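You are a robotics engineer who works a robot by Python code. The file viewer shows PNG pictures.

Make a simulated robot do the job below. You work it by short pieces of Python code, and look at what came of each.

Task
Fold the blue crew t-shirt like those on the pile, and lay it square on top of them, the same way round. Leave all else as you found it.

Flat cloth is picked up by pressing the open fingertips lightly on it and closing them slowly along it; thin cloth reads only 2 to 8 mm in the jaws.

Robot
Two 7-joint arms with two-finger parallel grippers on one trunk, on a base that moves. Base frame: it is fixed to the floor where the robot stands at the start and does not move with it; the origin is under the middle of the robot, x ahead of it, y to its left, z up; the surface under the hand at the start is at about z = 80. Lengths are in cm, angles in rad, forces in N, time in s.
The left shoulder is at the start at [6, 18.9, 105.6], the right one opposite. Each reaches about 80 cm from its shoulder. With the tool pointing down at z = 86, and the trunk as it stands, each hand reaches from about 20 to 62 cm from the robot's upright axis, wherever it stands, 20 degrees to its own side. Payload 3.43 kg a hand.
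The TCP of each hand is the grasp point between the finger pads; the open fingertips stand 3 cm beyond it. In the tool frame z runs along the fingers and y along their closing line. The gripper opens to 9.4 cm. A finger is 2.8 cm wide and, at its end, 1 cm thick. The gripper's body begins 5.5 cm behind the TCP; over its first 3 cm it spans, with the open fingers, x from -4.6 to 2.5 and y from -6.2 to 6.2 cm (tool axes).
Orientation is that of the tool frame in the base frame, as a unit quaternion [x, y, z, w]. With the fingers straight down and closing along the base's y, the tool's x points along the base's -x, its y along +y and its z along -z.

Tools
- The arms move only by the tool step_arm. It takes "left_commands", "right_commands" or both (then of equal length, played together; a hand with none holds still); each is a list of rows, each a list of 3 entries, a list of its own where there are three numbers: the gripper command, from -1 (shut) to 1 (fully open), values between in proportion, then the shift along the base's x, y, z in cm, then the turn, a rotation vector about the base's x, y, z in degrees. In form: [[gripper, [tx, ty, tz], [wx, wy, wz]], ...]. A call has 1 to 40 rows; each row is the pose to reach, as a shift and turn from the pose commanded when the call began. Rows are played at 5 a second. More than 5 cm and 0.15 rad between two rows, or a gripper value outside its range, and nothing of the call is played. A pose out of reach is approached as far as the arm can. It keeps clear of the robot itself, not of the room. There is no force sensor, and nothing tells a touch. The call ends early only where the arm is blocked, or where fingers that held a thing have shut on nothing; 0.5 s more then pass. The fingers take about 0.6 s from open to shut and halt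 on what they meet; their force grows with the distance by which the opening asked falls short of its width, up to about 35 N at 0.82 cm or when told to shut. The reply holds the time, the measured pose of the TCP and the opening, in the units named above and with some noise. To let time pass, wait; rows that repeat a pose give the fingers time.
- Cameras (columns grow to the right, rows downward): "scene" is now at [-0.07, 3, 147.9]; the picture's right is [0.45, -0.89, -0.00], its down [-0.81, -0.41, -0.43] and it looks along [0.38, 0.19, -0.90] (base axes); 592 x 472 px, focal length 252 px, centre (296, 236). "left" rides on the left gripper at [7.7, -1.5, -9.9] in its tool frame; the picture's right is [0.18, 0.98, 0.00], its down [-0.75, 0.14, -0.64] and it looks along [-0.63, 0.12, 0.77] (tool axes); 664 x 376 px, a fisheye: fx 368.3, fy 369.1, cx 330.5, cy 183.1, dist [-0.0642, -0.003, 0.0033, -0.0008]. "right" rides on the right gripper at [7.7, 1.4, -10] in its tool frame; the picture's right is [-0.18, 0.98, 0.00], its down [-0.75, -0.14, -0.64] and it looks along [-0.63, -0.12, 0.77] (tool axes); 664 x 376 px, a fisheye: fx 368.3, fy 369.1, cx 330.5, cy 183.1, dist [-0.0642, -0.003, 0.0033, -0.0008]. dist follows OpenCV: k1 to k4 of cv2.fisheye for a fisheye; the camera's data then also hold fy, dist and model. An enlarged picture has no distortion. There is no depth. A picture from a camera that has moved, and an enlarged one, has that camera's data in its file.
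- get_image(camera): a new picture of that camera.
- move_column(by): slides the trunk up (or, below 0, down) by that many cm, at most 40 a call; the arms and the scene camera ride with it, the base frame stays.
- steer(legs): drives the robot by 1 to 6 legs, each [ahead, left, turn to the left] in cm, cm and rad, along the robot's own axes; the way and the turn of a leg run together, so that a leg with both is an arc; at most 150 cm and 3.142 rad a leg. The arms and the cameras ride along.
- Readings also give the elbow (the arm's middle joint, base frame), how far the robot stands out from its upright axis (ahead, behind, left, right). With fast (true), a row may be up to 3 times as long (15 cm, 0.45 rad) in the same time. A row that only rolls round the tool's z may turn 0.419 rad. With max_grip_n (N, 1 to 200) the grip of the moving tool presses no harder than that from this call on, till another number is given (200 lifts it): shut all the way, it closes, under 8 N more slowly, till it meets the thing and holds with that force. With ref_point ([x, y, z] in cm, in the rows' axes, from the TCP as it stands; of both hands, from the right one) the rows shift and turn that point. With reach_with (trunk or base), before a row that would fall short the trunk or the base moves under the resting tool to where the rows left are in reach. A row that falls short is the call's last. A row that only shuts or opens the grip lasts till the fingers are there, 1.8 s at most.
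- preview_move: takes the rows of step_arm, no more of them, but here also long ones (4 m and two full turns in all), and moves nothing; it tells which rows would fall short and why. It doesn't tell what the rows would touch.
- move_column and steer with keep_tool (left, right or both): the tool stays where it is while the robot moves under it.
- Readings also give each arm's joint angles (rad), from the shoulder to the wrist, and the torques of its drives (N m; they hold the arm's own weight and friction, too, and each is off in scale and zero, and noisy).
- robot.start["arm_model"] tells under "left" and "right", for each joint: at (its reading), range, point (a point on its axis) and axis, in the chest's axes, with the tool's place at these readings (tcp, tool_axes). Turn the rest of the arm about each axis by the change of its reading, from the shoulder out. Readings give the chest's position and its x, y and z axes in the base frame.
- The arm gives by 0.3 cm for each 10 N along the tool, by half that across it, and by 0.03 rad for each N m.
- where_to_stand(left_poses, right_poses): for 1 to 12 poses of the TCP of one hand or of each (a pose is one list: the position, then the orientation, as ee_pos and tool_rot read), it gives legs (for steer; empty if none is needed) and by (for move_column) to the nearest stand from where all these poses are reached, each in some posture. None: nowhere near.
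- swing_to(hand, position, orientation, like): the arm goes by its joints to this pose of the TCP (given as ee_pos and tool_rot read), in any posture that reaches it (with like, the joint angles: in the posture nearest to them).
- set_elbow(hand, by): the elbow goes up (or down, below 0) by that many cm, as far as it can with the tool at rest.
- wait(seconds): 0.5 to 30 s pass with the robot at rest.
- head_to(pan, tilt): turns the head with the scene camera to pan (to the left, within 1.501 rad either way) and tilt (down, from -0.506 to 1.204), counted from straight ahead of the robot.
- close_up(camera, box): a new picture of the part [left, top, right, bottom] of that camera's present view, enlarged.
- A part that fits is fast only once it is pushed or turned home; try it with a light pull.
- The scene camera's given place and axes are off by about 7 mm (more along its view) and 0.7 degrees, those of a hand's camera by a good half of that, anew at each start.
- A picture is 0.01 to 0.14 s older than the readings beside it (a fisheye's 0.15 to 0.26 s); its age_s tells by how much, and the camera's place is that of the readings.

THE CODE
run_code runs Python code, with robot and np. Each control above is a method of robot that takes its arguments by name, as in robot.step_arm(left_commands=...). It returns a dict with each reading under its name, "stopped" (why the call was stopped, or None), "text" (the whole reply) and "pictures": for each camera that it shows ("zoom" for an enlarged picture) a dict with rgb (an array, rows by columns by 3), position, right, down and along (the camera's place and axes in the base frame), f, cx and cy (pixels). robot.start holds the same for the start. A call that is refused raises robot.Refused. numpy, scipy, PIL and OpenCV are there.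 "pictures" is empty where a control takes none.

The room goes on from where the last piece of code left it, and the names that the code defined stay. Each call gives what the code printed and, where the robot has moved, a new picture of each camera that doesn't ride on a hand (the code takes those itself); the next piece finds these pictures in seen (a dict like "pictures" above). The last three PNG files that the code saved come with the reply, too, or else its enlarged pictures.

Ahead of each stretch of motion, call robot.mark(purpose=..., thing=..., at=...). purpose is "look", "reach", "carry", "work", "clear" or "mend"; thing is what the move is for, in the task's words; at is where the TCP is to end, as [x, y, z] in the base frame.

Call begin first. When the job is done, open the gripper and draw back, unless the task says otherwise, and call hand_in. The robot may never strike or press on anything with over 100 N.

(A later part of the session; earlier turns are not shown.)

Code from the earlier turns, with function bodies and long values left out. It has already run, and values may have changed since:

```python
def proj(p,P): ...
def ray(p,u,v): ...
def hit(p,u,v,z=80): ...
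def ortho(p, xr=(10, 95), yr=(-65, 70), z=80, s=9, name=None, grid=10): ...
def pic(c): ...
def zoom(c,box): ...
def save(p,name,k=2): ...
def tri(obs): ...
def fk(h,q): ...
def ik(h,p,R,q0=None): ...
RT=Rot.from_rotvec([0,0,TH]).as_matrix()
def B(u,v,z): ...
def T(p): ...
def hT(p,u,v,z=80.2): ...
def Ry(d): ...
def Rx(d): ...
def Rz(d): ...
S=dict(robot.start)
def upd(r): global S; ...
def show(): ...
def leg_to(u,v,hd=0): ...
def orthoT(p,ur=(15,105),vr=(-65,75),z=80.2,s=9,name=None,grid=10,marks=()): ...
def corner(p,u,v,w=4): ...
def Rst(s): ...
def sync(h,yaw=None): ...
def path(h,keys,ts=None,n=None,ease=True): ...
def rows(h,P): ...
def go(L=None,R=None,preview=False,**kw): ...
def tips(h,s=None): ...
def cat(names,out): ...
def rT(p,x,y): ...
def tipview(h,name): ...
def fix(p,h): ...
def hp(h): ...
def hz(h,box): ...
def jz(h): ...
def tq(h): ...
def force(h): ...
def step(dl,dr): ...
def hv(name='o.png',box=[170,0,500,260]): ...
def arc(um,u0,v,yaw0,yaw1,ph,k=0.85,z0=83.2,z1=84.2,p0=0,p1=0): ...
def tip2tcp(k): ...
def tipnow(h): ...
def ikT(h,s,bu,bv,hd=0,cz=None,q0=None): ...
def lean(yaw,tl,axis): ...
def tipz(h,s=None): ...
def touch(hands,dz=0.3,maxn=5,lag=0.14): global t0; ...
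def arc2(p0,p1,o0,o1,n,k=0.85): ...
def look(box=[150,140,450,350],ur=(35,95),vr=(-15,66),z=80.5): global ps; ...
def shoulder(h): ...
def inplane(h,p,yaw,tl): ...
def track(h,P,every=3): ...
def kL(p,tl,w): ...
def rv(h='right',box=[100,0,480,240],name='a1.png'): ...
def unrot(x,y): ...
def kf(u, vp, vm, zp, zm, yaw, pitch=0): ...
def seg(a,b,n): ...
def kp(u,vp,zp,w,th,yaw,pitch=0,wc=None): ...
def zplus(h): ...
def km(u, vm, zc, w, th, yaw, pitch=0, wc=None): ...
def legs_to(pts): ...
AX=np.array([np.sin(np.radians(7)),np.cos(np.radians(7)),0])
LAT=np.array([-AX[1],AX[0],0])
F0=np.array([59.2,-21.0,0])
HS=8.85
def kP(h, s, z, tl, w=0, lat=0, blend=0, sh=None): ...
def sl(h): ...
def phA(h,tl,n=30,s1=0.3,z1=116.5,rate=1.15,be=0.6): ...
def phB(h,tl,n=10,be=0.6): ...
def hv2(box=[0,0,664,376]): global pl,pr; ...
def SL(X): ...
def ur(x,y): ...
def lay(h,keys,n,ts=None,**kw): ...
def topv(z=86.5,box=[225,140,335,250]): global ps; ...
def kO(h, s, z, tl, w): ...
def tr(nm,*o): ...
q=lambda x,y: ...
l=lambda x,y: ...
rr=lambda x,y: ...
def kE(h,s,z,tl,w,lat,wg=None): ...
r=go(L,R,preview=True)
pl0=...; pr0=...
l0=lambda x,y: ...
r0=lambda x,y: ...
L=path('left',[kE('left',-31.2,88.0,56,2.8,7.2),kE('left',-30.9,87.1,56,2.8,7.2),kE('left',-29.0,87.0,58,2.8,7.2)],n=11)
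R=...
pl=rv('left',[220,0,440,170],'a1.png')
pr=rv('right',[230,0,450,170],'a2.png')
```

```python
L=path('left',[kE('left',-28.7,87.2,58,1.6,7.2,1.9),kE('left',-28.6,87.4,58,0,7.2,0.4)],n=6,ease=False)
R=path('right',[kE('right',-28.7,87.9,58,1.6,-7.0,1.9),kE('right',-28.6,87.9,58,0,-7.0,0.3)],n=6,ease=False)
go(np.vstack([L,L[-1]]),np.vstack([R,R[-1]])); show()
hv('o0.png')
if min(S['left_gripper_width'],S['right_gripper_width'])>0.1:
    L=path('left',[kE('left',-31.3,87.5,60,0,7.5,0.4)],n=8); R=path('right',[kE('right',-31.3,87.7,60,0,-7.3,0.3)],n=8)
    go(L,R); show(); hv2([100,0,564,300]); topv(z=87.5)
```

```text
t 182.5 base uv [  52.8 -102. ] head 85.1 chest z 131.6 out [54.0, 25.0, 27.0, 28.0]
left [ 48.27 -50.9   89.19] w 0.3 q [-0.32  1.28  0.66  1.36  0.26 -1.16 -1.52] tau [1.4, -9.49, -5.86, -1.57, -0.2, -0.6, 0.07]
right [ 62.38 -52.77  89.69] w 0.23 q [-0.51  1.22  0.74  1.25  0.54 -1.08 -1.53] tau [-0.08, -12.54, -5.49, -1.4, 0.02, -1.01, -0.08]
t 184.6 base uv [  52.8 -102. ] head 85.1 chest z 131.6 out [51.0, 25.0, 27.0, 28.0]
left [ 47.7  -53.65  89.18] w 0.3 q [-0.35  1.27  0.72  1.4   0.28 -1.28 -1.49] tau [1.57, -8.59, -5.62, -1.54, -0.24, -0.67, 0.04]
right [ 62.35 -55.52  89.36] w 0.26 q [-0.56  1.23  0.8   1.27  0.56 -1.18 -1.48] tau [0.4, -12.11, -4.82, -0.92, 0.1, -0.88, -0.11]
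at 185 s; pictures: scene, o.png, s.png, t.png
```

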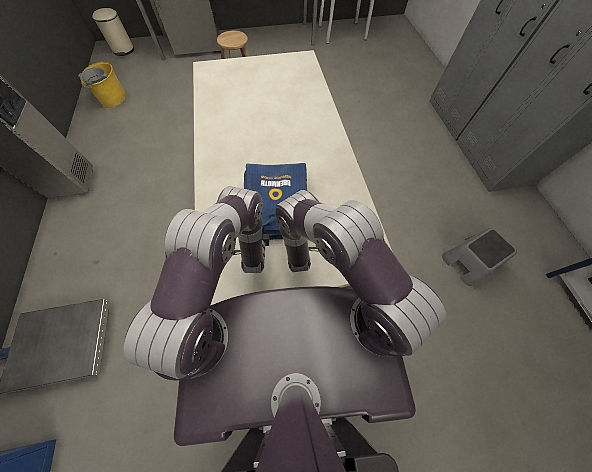

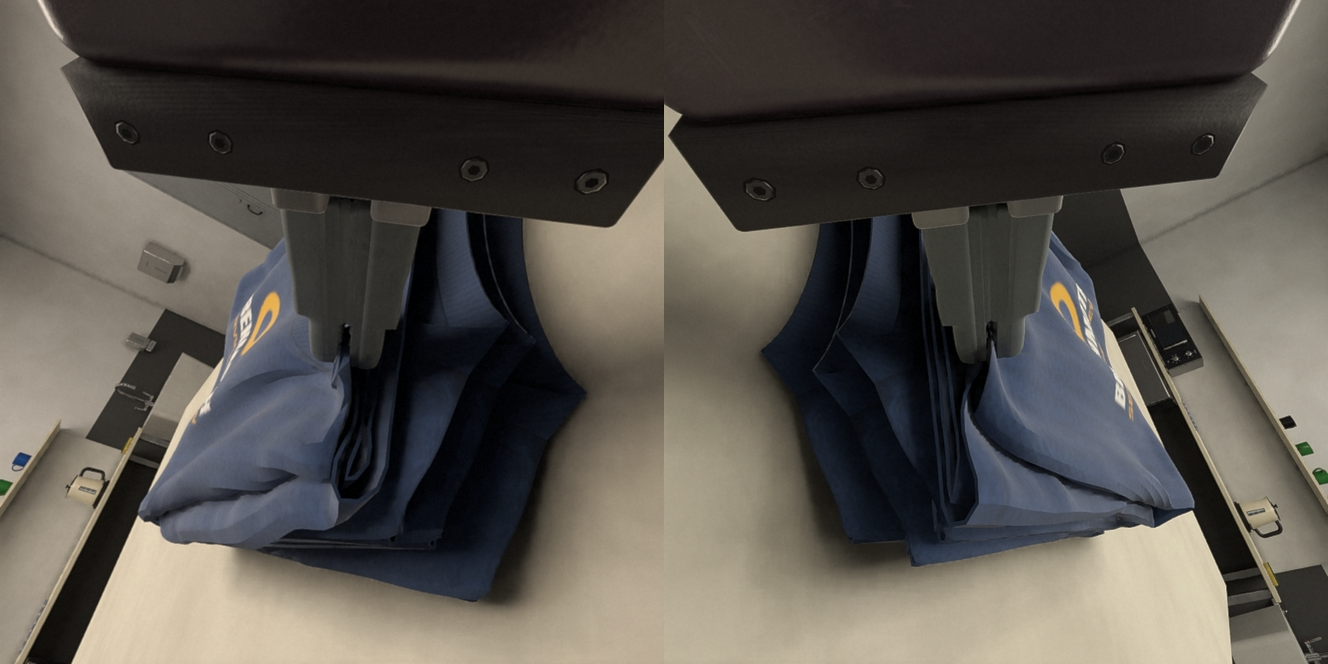

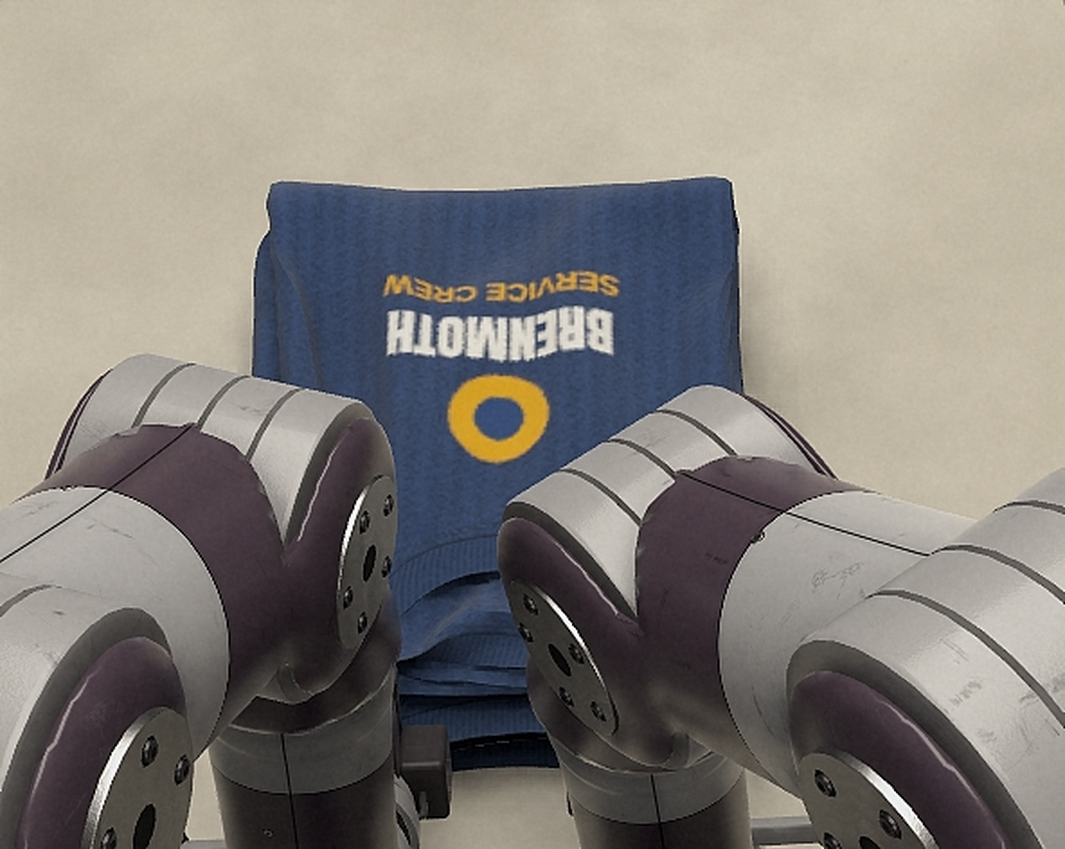

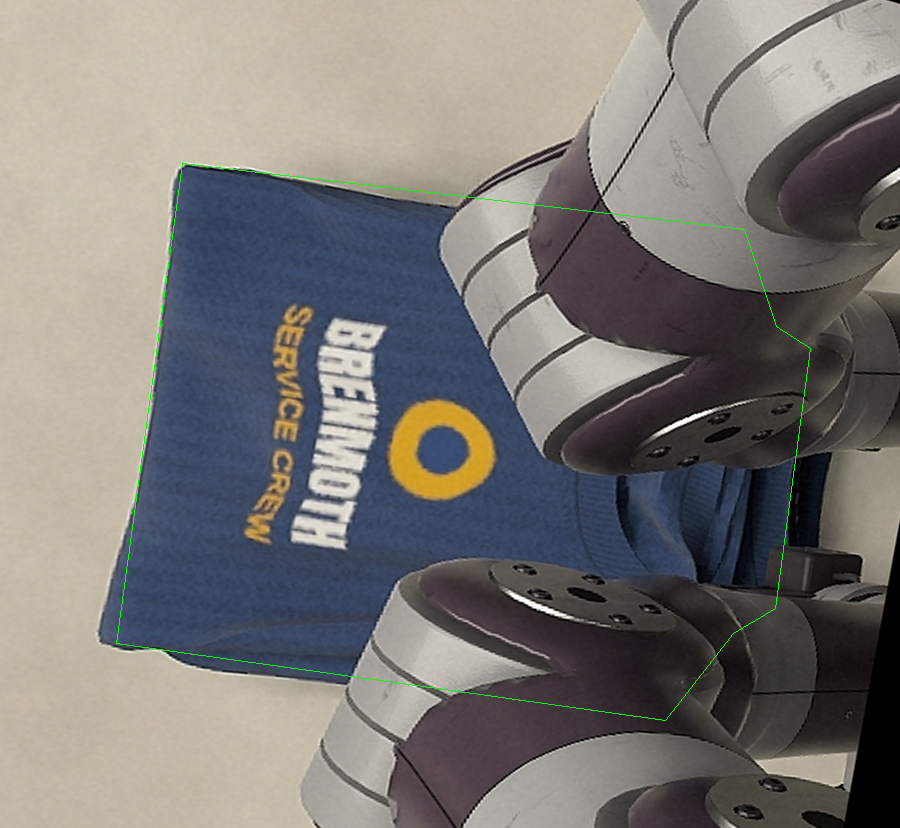

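```python
L=path('left',[kE('left',-32.8,87.2,60,0,7.5,0.4)],n=6); R=path('right',[kE('right',-32.6,87.3,60,0,-7.3,0.3)],n=6)
go(L,R); show(); hv2([100,0,564,300]); topv(z=87.5)
```

```text
t 186.0 base uv [  52.8 -102. ] head 85.1 chest z 131.6 out [49.0, 25.0, 27.0, 28.0]
left [ 47.48 -55.16  88.93] w 0.3 q [-0.37  1.27  0.74  1.41  0.29 -1.32 -1.48] tau [1.32, -8.21, -4.94, -1.25, -0.11, -0.63, 0.09]
right [ 62.21 -56.79  88.99] w 0.26 q [-0.59  1.24  0.81  1.28  0.58 -1.2  -1.46] tau [-0.16, -11.01, -4.46, -0.54, 0.09, -0.88, -0.05]
at 186 s; pictures: scene, o.png, s.png, t.png
```

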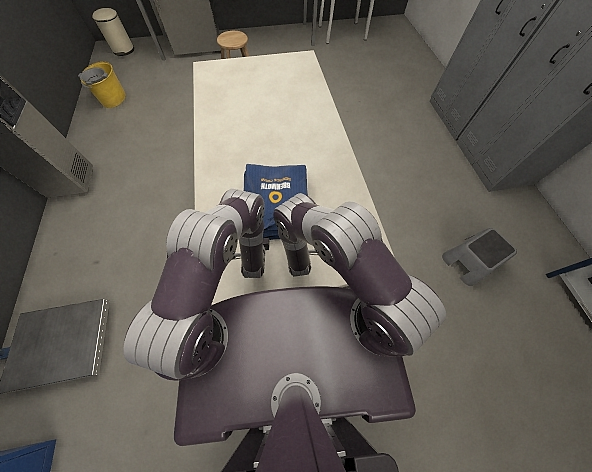

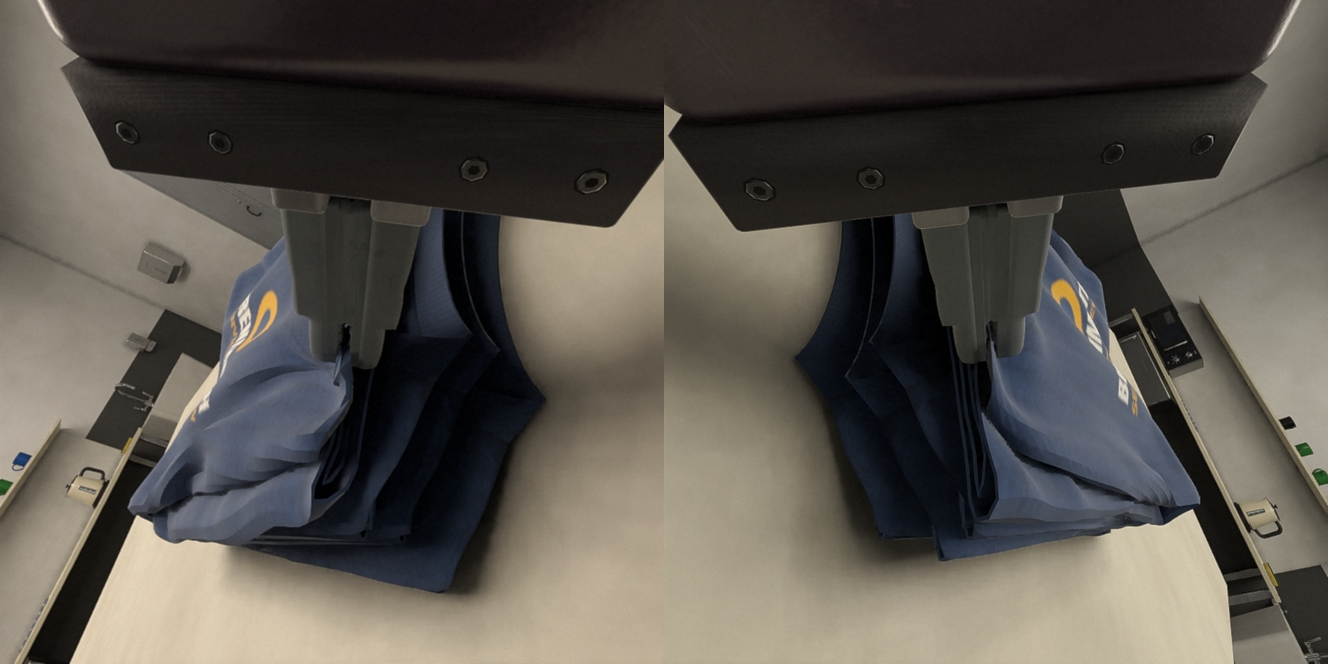

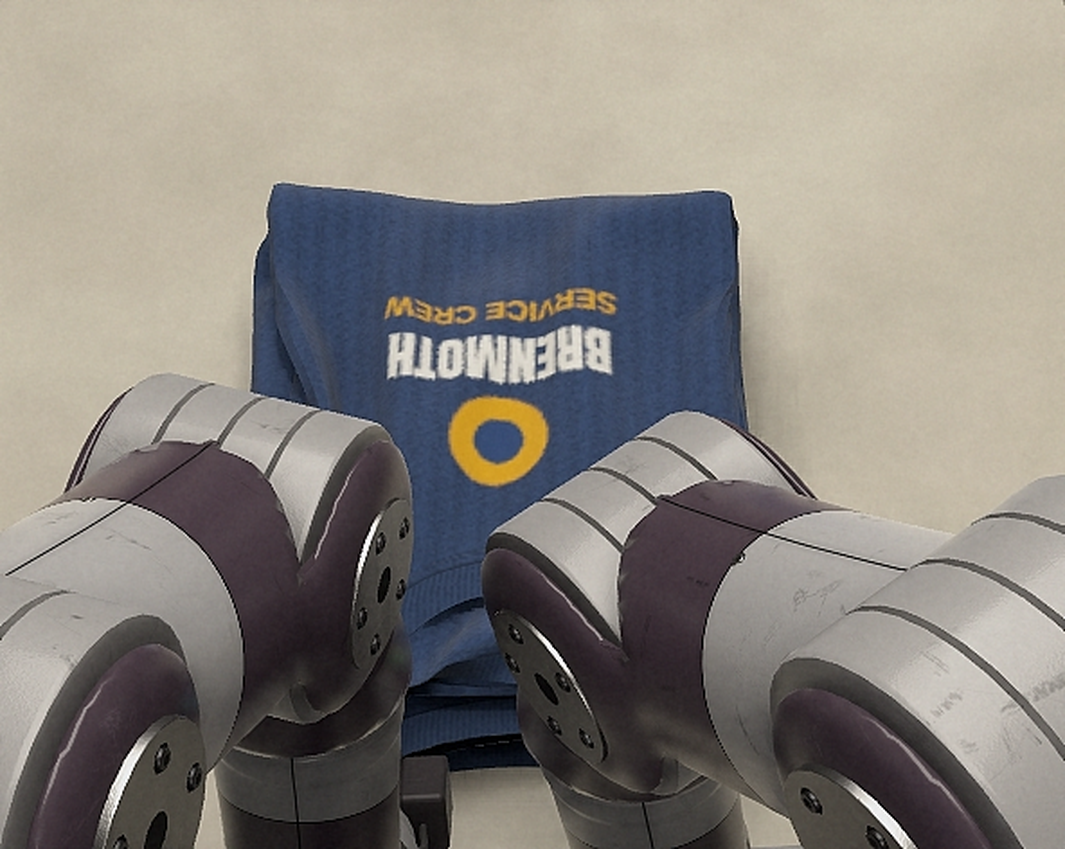

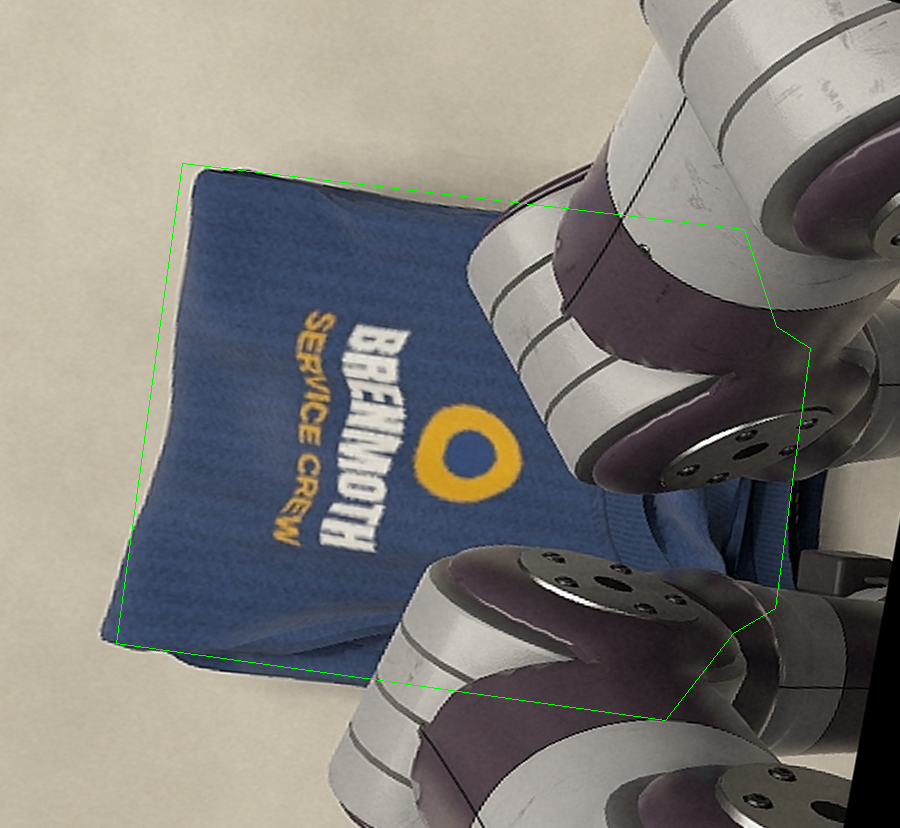

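```python
robot.mark(purpose='clear',thing='folded blue t-shirt',at=(RT@(F0+AX*-34+LAT*-17+[0,0,100])).tolist())
def keys(h,sg): return [kE(h,-33.0,86.9,58,2.2,sg*7.4),kE(h,-36.5,86.9,52,2.4,sg*7.5),kE(h,-37.5,90,46,2.4,sg*10),kE(h,-33,97,38,2.4,sg*17)]
L=path('left',keys('left',1),ts=[4,8,12,20],n=22); R=path('right',keys('right',-1),ts=[4,8,12,20],n=22)
r=go(L,R,preview=True)
if 'every row' in r['text']:
    go(L,R); show(); hv2([100,0,564,300]); topv(z=87.5)
```

```text
every row is in reach
t 191.0 base uv [  52.8 -102. ] head 85.1 chest z 131.95 out [52.0, 25.0, 30.0, 26.0]
left [ 38.21 -52.58 100.08] w 2.44 q [ 0.02  0.76  0.58  1.86 -0.06 -0.74 -1.58] tau [1.25, -9.36, -7.21, -2.03, -0.18, -0.57, 0.03]
right [ 72.06 -56.69 100.17] w 2.41 q [-0.16  0.64  0.79  1.76  0.19 -0.71 -1.57] tau [0.02, -11.53, -6.87, -1.28, 0.05, -0.83, -0.06]
at 191 s; pictures: scene, o.png, s.png, t.png
```

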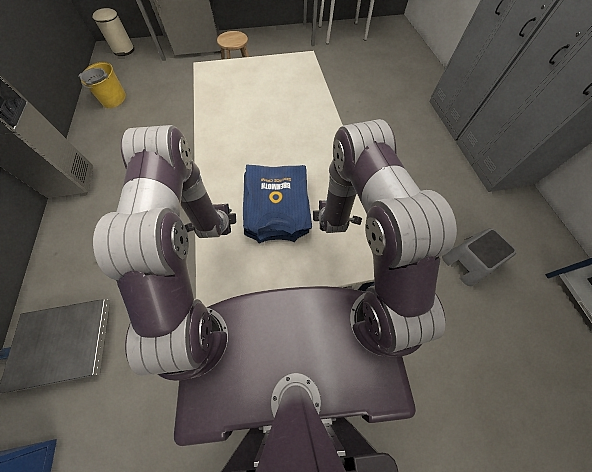

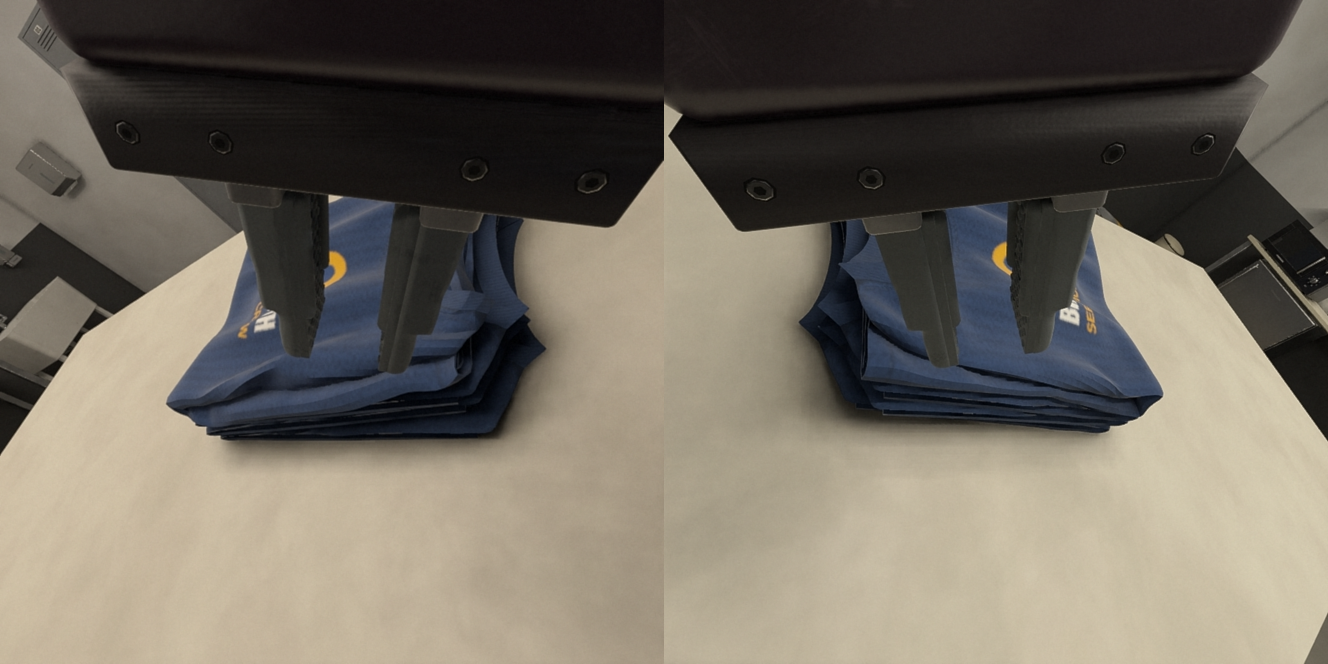

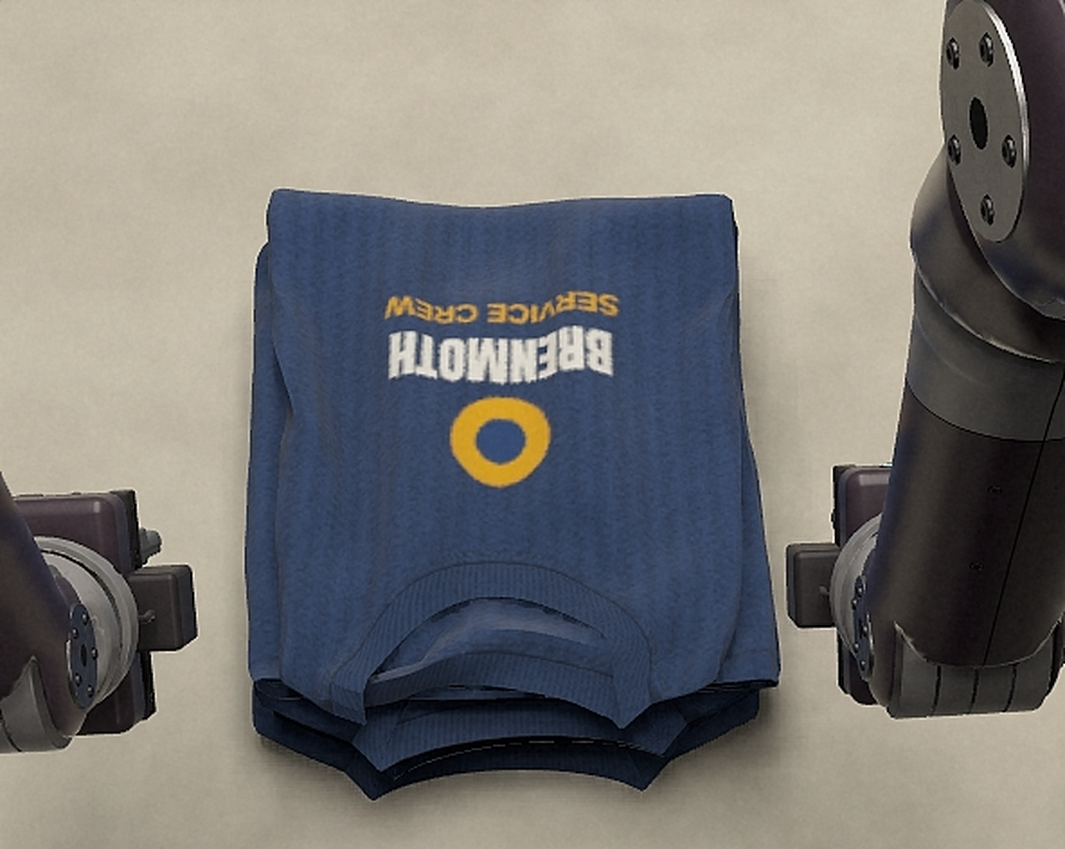

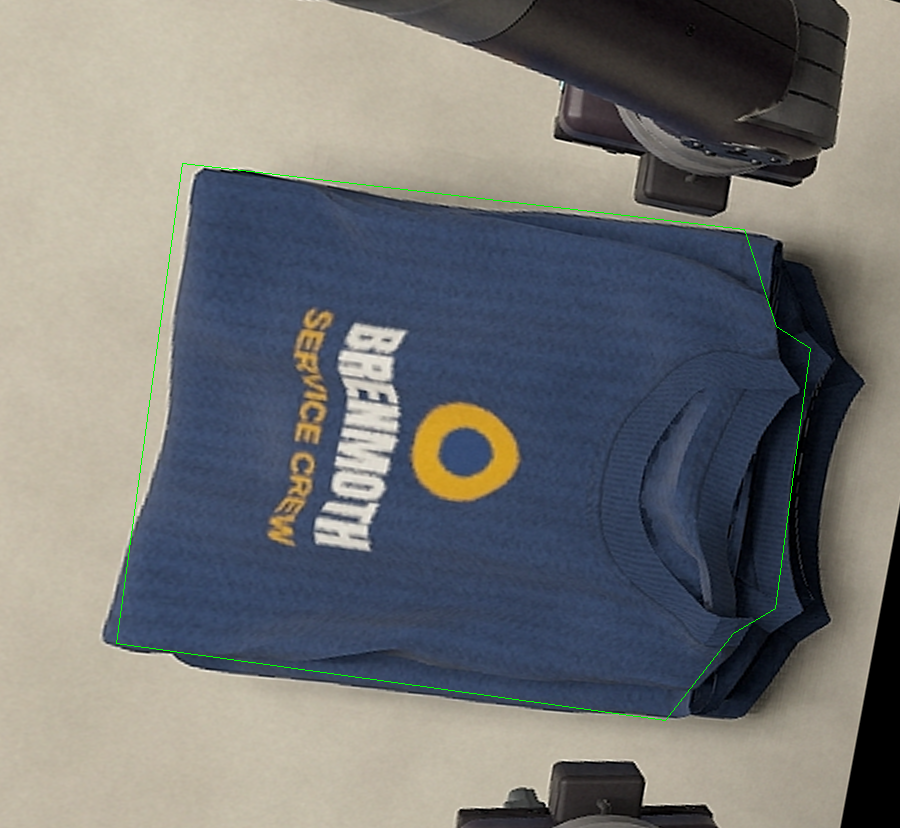

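```python
pl=rv('left',[210,0,500,130],'a1.png'); pr=rv('right',[170,0,460,130],'a2.png')
ps=zoom('scene',[225,140,335,250])
```

```text
at 191 s; pictures: a1.png, a2.png
```

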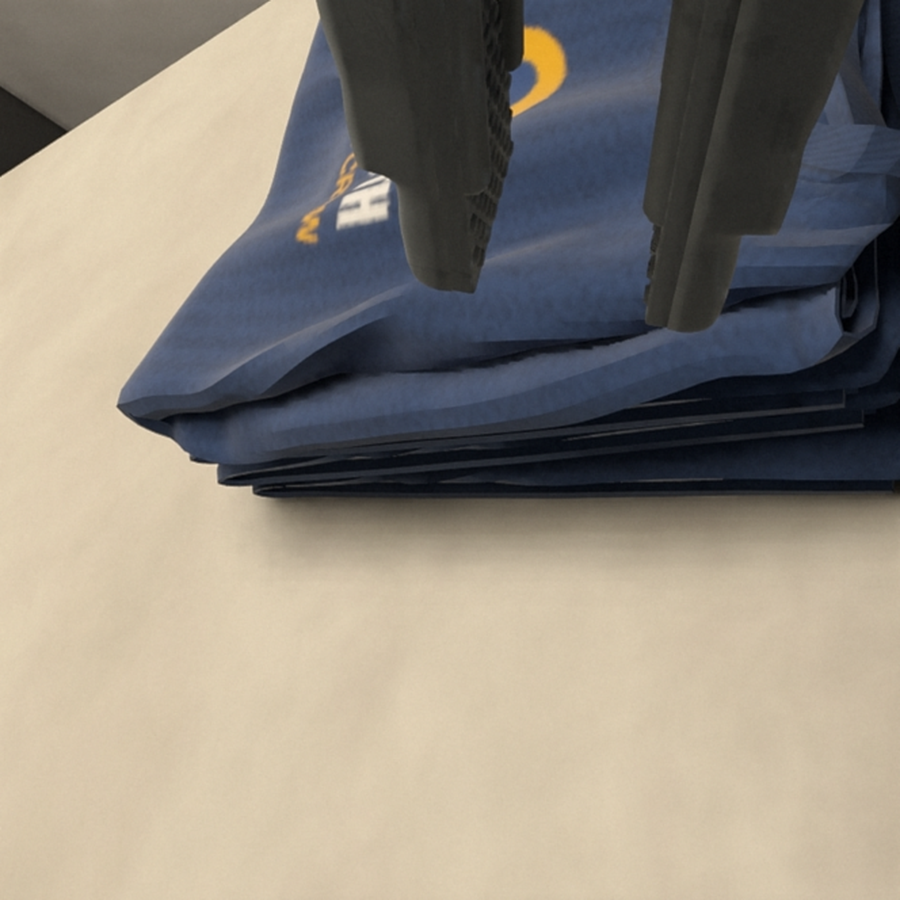

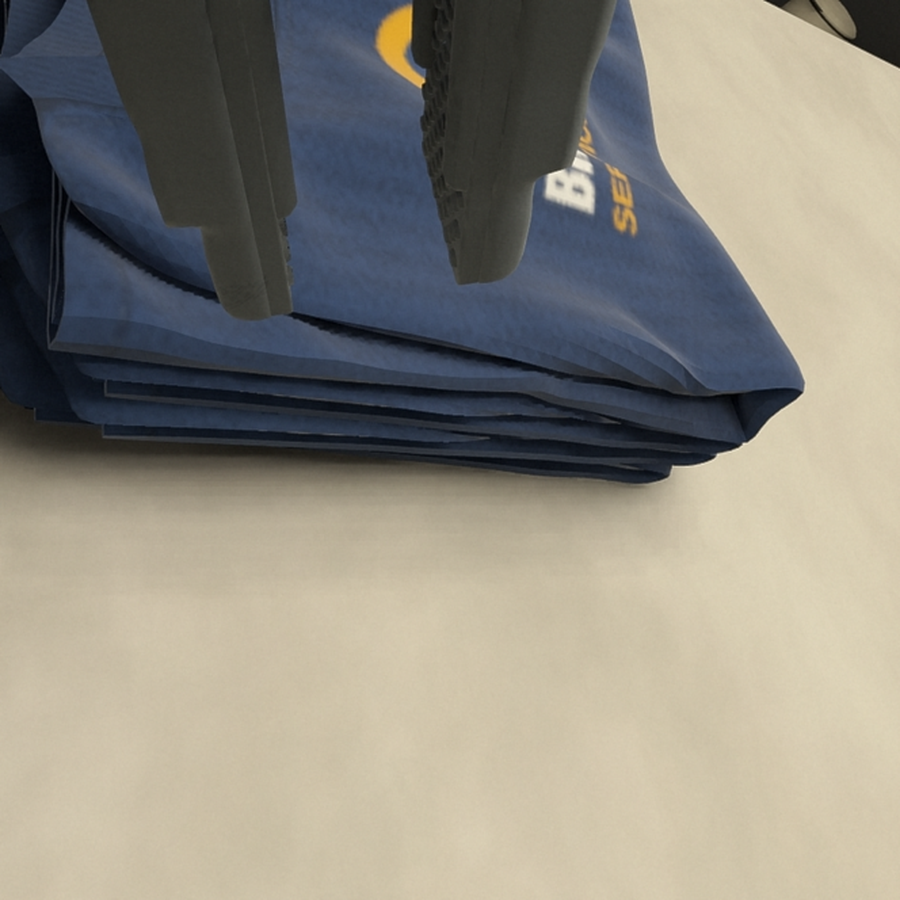

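```python
q=lambda x,y:(ps,x/1.8,y/1.8)
tr('far L',q(274,191),l(118,405)); tr('far R',q(731,197),rr(803,388))
tr('W',q(385,320),l(317,243)); tr('H',q(388,378),l(388,220)); tr('S',q(619,315),rr(612,232)); tr('B',q(612,375),rr(547,212))
tr('L ridge',q(292,400),l(405,290)); tr('R hem corner',q(779,682),rr(50,348)); tr('R collar tip',q(622,729),rr(0,65)); tr('L hem corner',q(250,675),l(838,350))
```

```text
far L [ 0.4 12.7 88.6] [0.14, 0.14]
far R [ -3.4 -13.2  90.5] [0.17, 0.17]
W [-9.1  6.3 88.1] [0.19, 0.19]
H [-13.1   6.1  88. ] [0.28, 0.28]
S [-10.1  -6.6  89. ] [0.13, 0.13]
B [-13.6  -6.1  88.5] [0.07, 0.07]
L ridge [-16.2  10.8  89.4] [1.02, 1.02]
R hem corner [-32.4 -13.7  86.6] [0.03, 0.03]
R collar tip [-34.5  -5.4  86.7] [0.15, 0.15]
L hem corner [-31.   13.5  86.9] [0.51, 0.51]
at 191 s; pictures: none, as the robot has not moved
```

```python
robot.mark(purpose='work',thing='pat the fold of the blue t-shirt flat',at=(RT@(F0+AX*-4+LAT*-11.7+[0,0,89])).tolist())
upd(robot.move_column(by=-15,keep_tool='both')); sync('left'); sync('right')
def kQ(h,s,z,tl,lat,bl=1): return kP(h,s,z,tl,w=0,lat=lat-(HS if h=='left' else -HS),blend=bl)
L=path('left',[kQ('left',-14,96,46,13.5),kQ('left',-1.8,92.5,52,11.5),kQ('left',-1.0,87.0,52,11.5)],ts=[7,15,23],n=26)
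R=path('right',[kQ('right',-15,96.5,46,-13.8),kQ('right',-3.6,93,52,-11.8),kQ('right',-1.8,87.0,52,-11.8)],ts=[7,15,23],n=26)
r=go(L,R,preview=True)
if 'every row' in r['text']:
    go(L,R); show(); hv2([100,0,564,300]); topv(z=87.5)
```

```text
left hand would fall short: row 16, 17, 18, 19, 20, 21, 22, 23, 24, 25, 26 (row 16: the arm is stretched; short by 0.9 cm and 0.0 rad; the last pose is in reach with the trunk moved by -10.0 cm; with reach_with the robot looks for a place from which the rows are in reach)
right hand would fall short: row 19, 20, 21, 22, 23, 24, 25, 26 (row 19: the arm is stretched; short by 0.5 cm and 0.0 rad; the last pose is in reach with the trunk moved by -10.0 cm; with reach_with the robot looks for a place from which the rows are in reach)
at 194 s; pictures: scene
```

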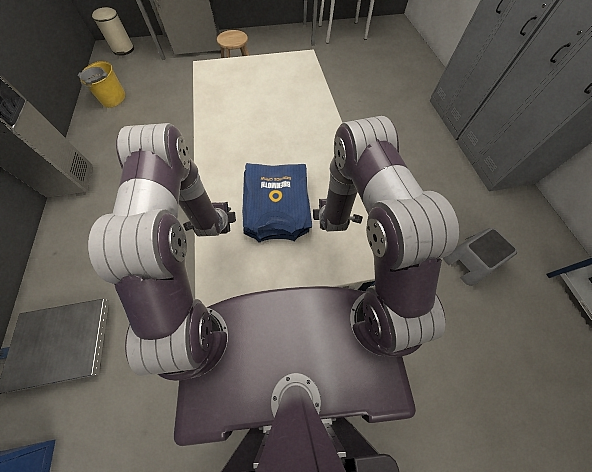

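```python
print(S['text']); show()
```

```text
time_s: 194.0
left_ee_pos: [25.28, -59.88, 100.2]
left_tool_rot: [0.165, 0.931, 0.322, 0.057]
left_gripper_width: 2.44
left_joint angles: [0.024, 0.712, 0.618, 1.859, -0.059, -0.712, -1.576]
left_joint torques: [1.54, -8.87, -7.44, -2.36, -0.22, -0.53, 0.03]
left_elbow: [20.2, -74.1, 143.6]
right_ee_pos: [57.26, -71.58, 100.32]
right_tool_rot: [0.931, -0.163, 0.059, -0.322]
right_gripper_width: 2.41
right_joint angles: [-0.162, 0.613, 0.775, 1.791, 0.197, -0.705, -1.567]
right_joint torques: [0.39, -10.86, -6.55, -1.67, -0.05, -0.75, -0.01]
right_elbow: [52.38, -86.19, 143.6]
right hand out of reach, approached as far as the arm can: row 1
trunk travel left (down, up): [-88.4, 10.6]
robot x, y, heading: [28.31, -111.36, 1.257]
stands out: [52.0, 25.0, 30.0, 26.0]
chest position: [28.84, -110.92, 131.12]
chest axes: [[0.3076, 0.9515, -0.0019], [-0.9515, 0.3076, -0.0002], [0.0004, 0.0018, 1.0]]
head pan, tilt: [-0.098, 1.1]
t 194.0 base uv [  52.8 -102. ] head 85.1 chest z 131.12 out [52.0, 25.0, 30.0, 26.0]
left [ 38.19 -52.59 100.2 ] w 2.44 q [ 0.02  0.71  0.62  1.86 -0.06 -0.71 -1.58] tau [1.54, -8.87, -7.44, -2.36, -0.22, -0.53, 0.03]
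right [ 71.99 -56.74 100.32] w 2.41 q [-0.16  0.61  0.78  1.79  0.2  -0.7  -1.57] tau [0.39, -10.86, -6.55, -1.67, -0.05, -0.75, -0.01]
at 194 s; pictures: none, as the robot has not moved
```

```python
L=path('left',[kQ('left',-2.2,106,52,11.5)],n=16); R=path('right',[kQ('right',-3.8,106.5,52,-11.8)],n=16)
r=go(L,R,preview=True)
if 'every row' in r['text']:
    go(L,R); upd(robot.move_column(by=-13)); sync('left'); sync('right'); show(); print(sl('left'),sl('right'))
    L=path('left',[kQ('left',-1.2,87.0,52,11.5)],n=9); R=path('right',[kQ('right',-2.0,87.0,52,-11.8)],n=9)
    r=go(L,R,preview=True)
    if 'every row' in r['text']:
        go(L,R); show(); hv2([100,0,564,300]); topv(z=87.5,box=[220,150,340,270])
```

```text
every row is in reach
t 199.9 base uv [  52.8 -102. ] head 85.1 chest z 118.21 out [80.0, 25.0, 26.0, 26.0]
left [ 47.08 -24.1   94.9 ] w 0.0 q [-0.09  1.28  0.13  0.84 -0.08 -0.02 -1.44] tau [1.42, -13.93, -11.51, -6.86, -0.25, -0.62, 0.06]
right [ 70.49 -28.58  95.43] w 0.0 q [-0.12  1.11  0.29  0.94  0.12 -0.11 -1.53] tau [0.17, -16.79, -10.04, -5.82, 0.01, -0.86, -0.1]
(np.float64(-2.19), np.float64(11.53), np.float64(93.05)) (np.float64(-3.8), np.float64(-11.8), np.float64(93.59))
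every row is in reach
t 202.1 base uv [  52.8 -102. ] head 85.1 chest z 117.74 out [81.0, 25.0, 26.0, 26.0]
left [ 47.31 -23.15  89.11] w 0.0 q [-0.09  1.52  0.1   0.56  0.02  0.05 -1.54] tau [1.7, -11.44, -9.07, -5.19, -0.22, -0.12, 0.0]
right [ 70.72 -26.87  89.18] w 0.0 q [-0.11  1.4   0.19  0.7  -0.03 -0.06 -1.4 ] tau [0.36, -13.58, -6.81, -3.36, -0.13, -0.04, -0.01]
at 202 s; pictures: scene, o.png, s.png, t.png
```

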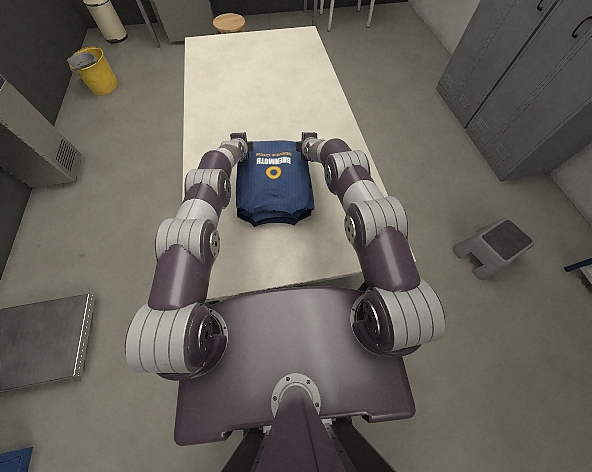

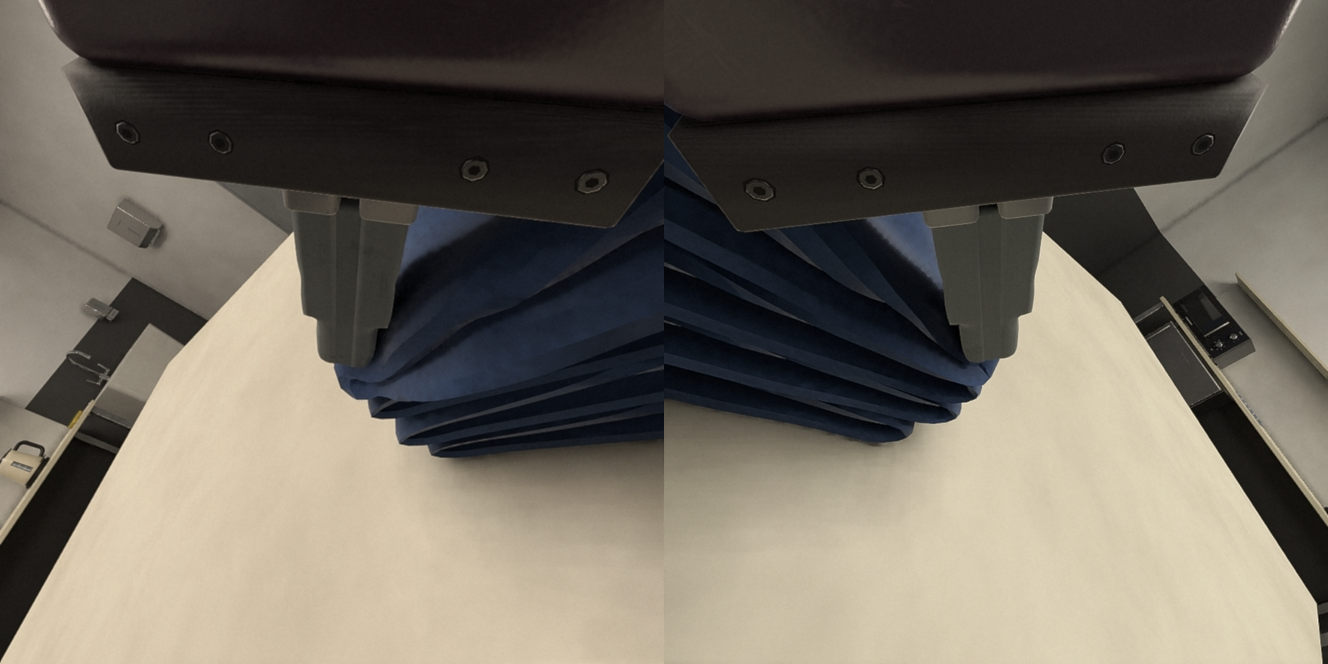

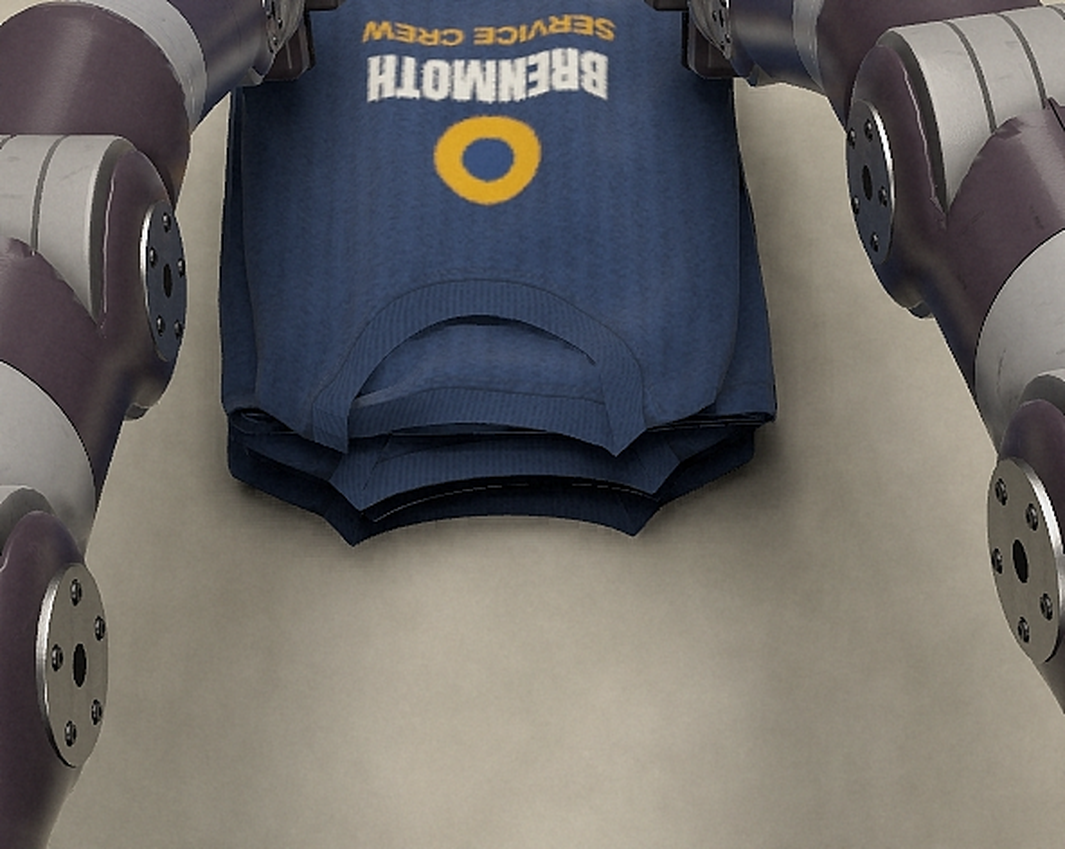

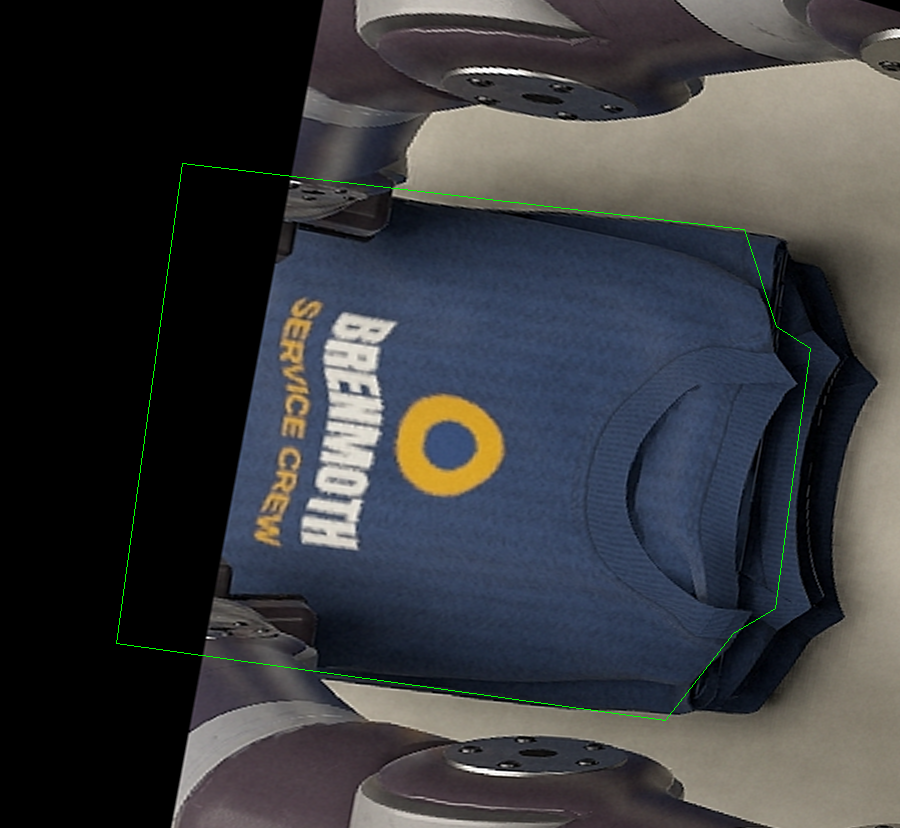

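```python
robot.mark(purpose='clear',thing='folded blue t-shirt',at=(RT@(F0+AX*-30+LAT*-21+[0,0,102])).tolist())
def kW(h,s,z,tl,lat,w): return kP(h,s,z,tl,w=w,lat=lat-(HS if h=='left' else -HS),blend=1)
L=path('left',[kW('left',-2.0,92,52,11.8,0),kW('left',-12,98,48,16,4),kW('left',-29,100,40,21,9.4)],ts=[6,13,22],n=22)
R=path('right',[kW('right',-2.8,92.3,52,-12.1,0),kW('right',-12,98,48,-16,4),kW('right',-29,100,40,-21,9.4)],ts=[6,13,22],n=22)
r=go(L,R,preview=True)
if 'every row' in r['text']:
    go(L,R); show(); topv(z=87.5,box=[215,125,335,245])
    pl=rv('left',[170,0,500,130],'a1.png'); pr=rv('right',[170,0,500,130],'a2.png'); cat(['a1.png','a2.png'],'o.png')
```

```text
every row is in reach
t 208.7 base uv [  52.8 -102. ] head 85.1 chest z 117.32 out [57.0, 25.0, 32.0, 30.0]
left [ 34.83 -49.18 102.24] w 9.37 q [ 0.09 -0.24  1.34  1.36 -0.08 -0.02 -1.61] tau [1.43, -5.28, -10.54, -5.76, -0.23, -0.57, 0.06]
right [ 76.34 -54.37 102.23] w 9.41 q [ 0.    0.22  0.54  2.02 -0.01 -0.34 -1.53] tau [0.4, -8.47, -7.76, -4.08, 0.02, -0.73, -0.1]
at 209 s; pictures: scene, s.png, t.png, o.png
```

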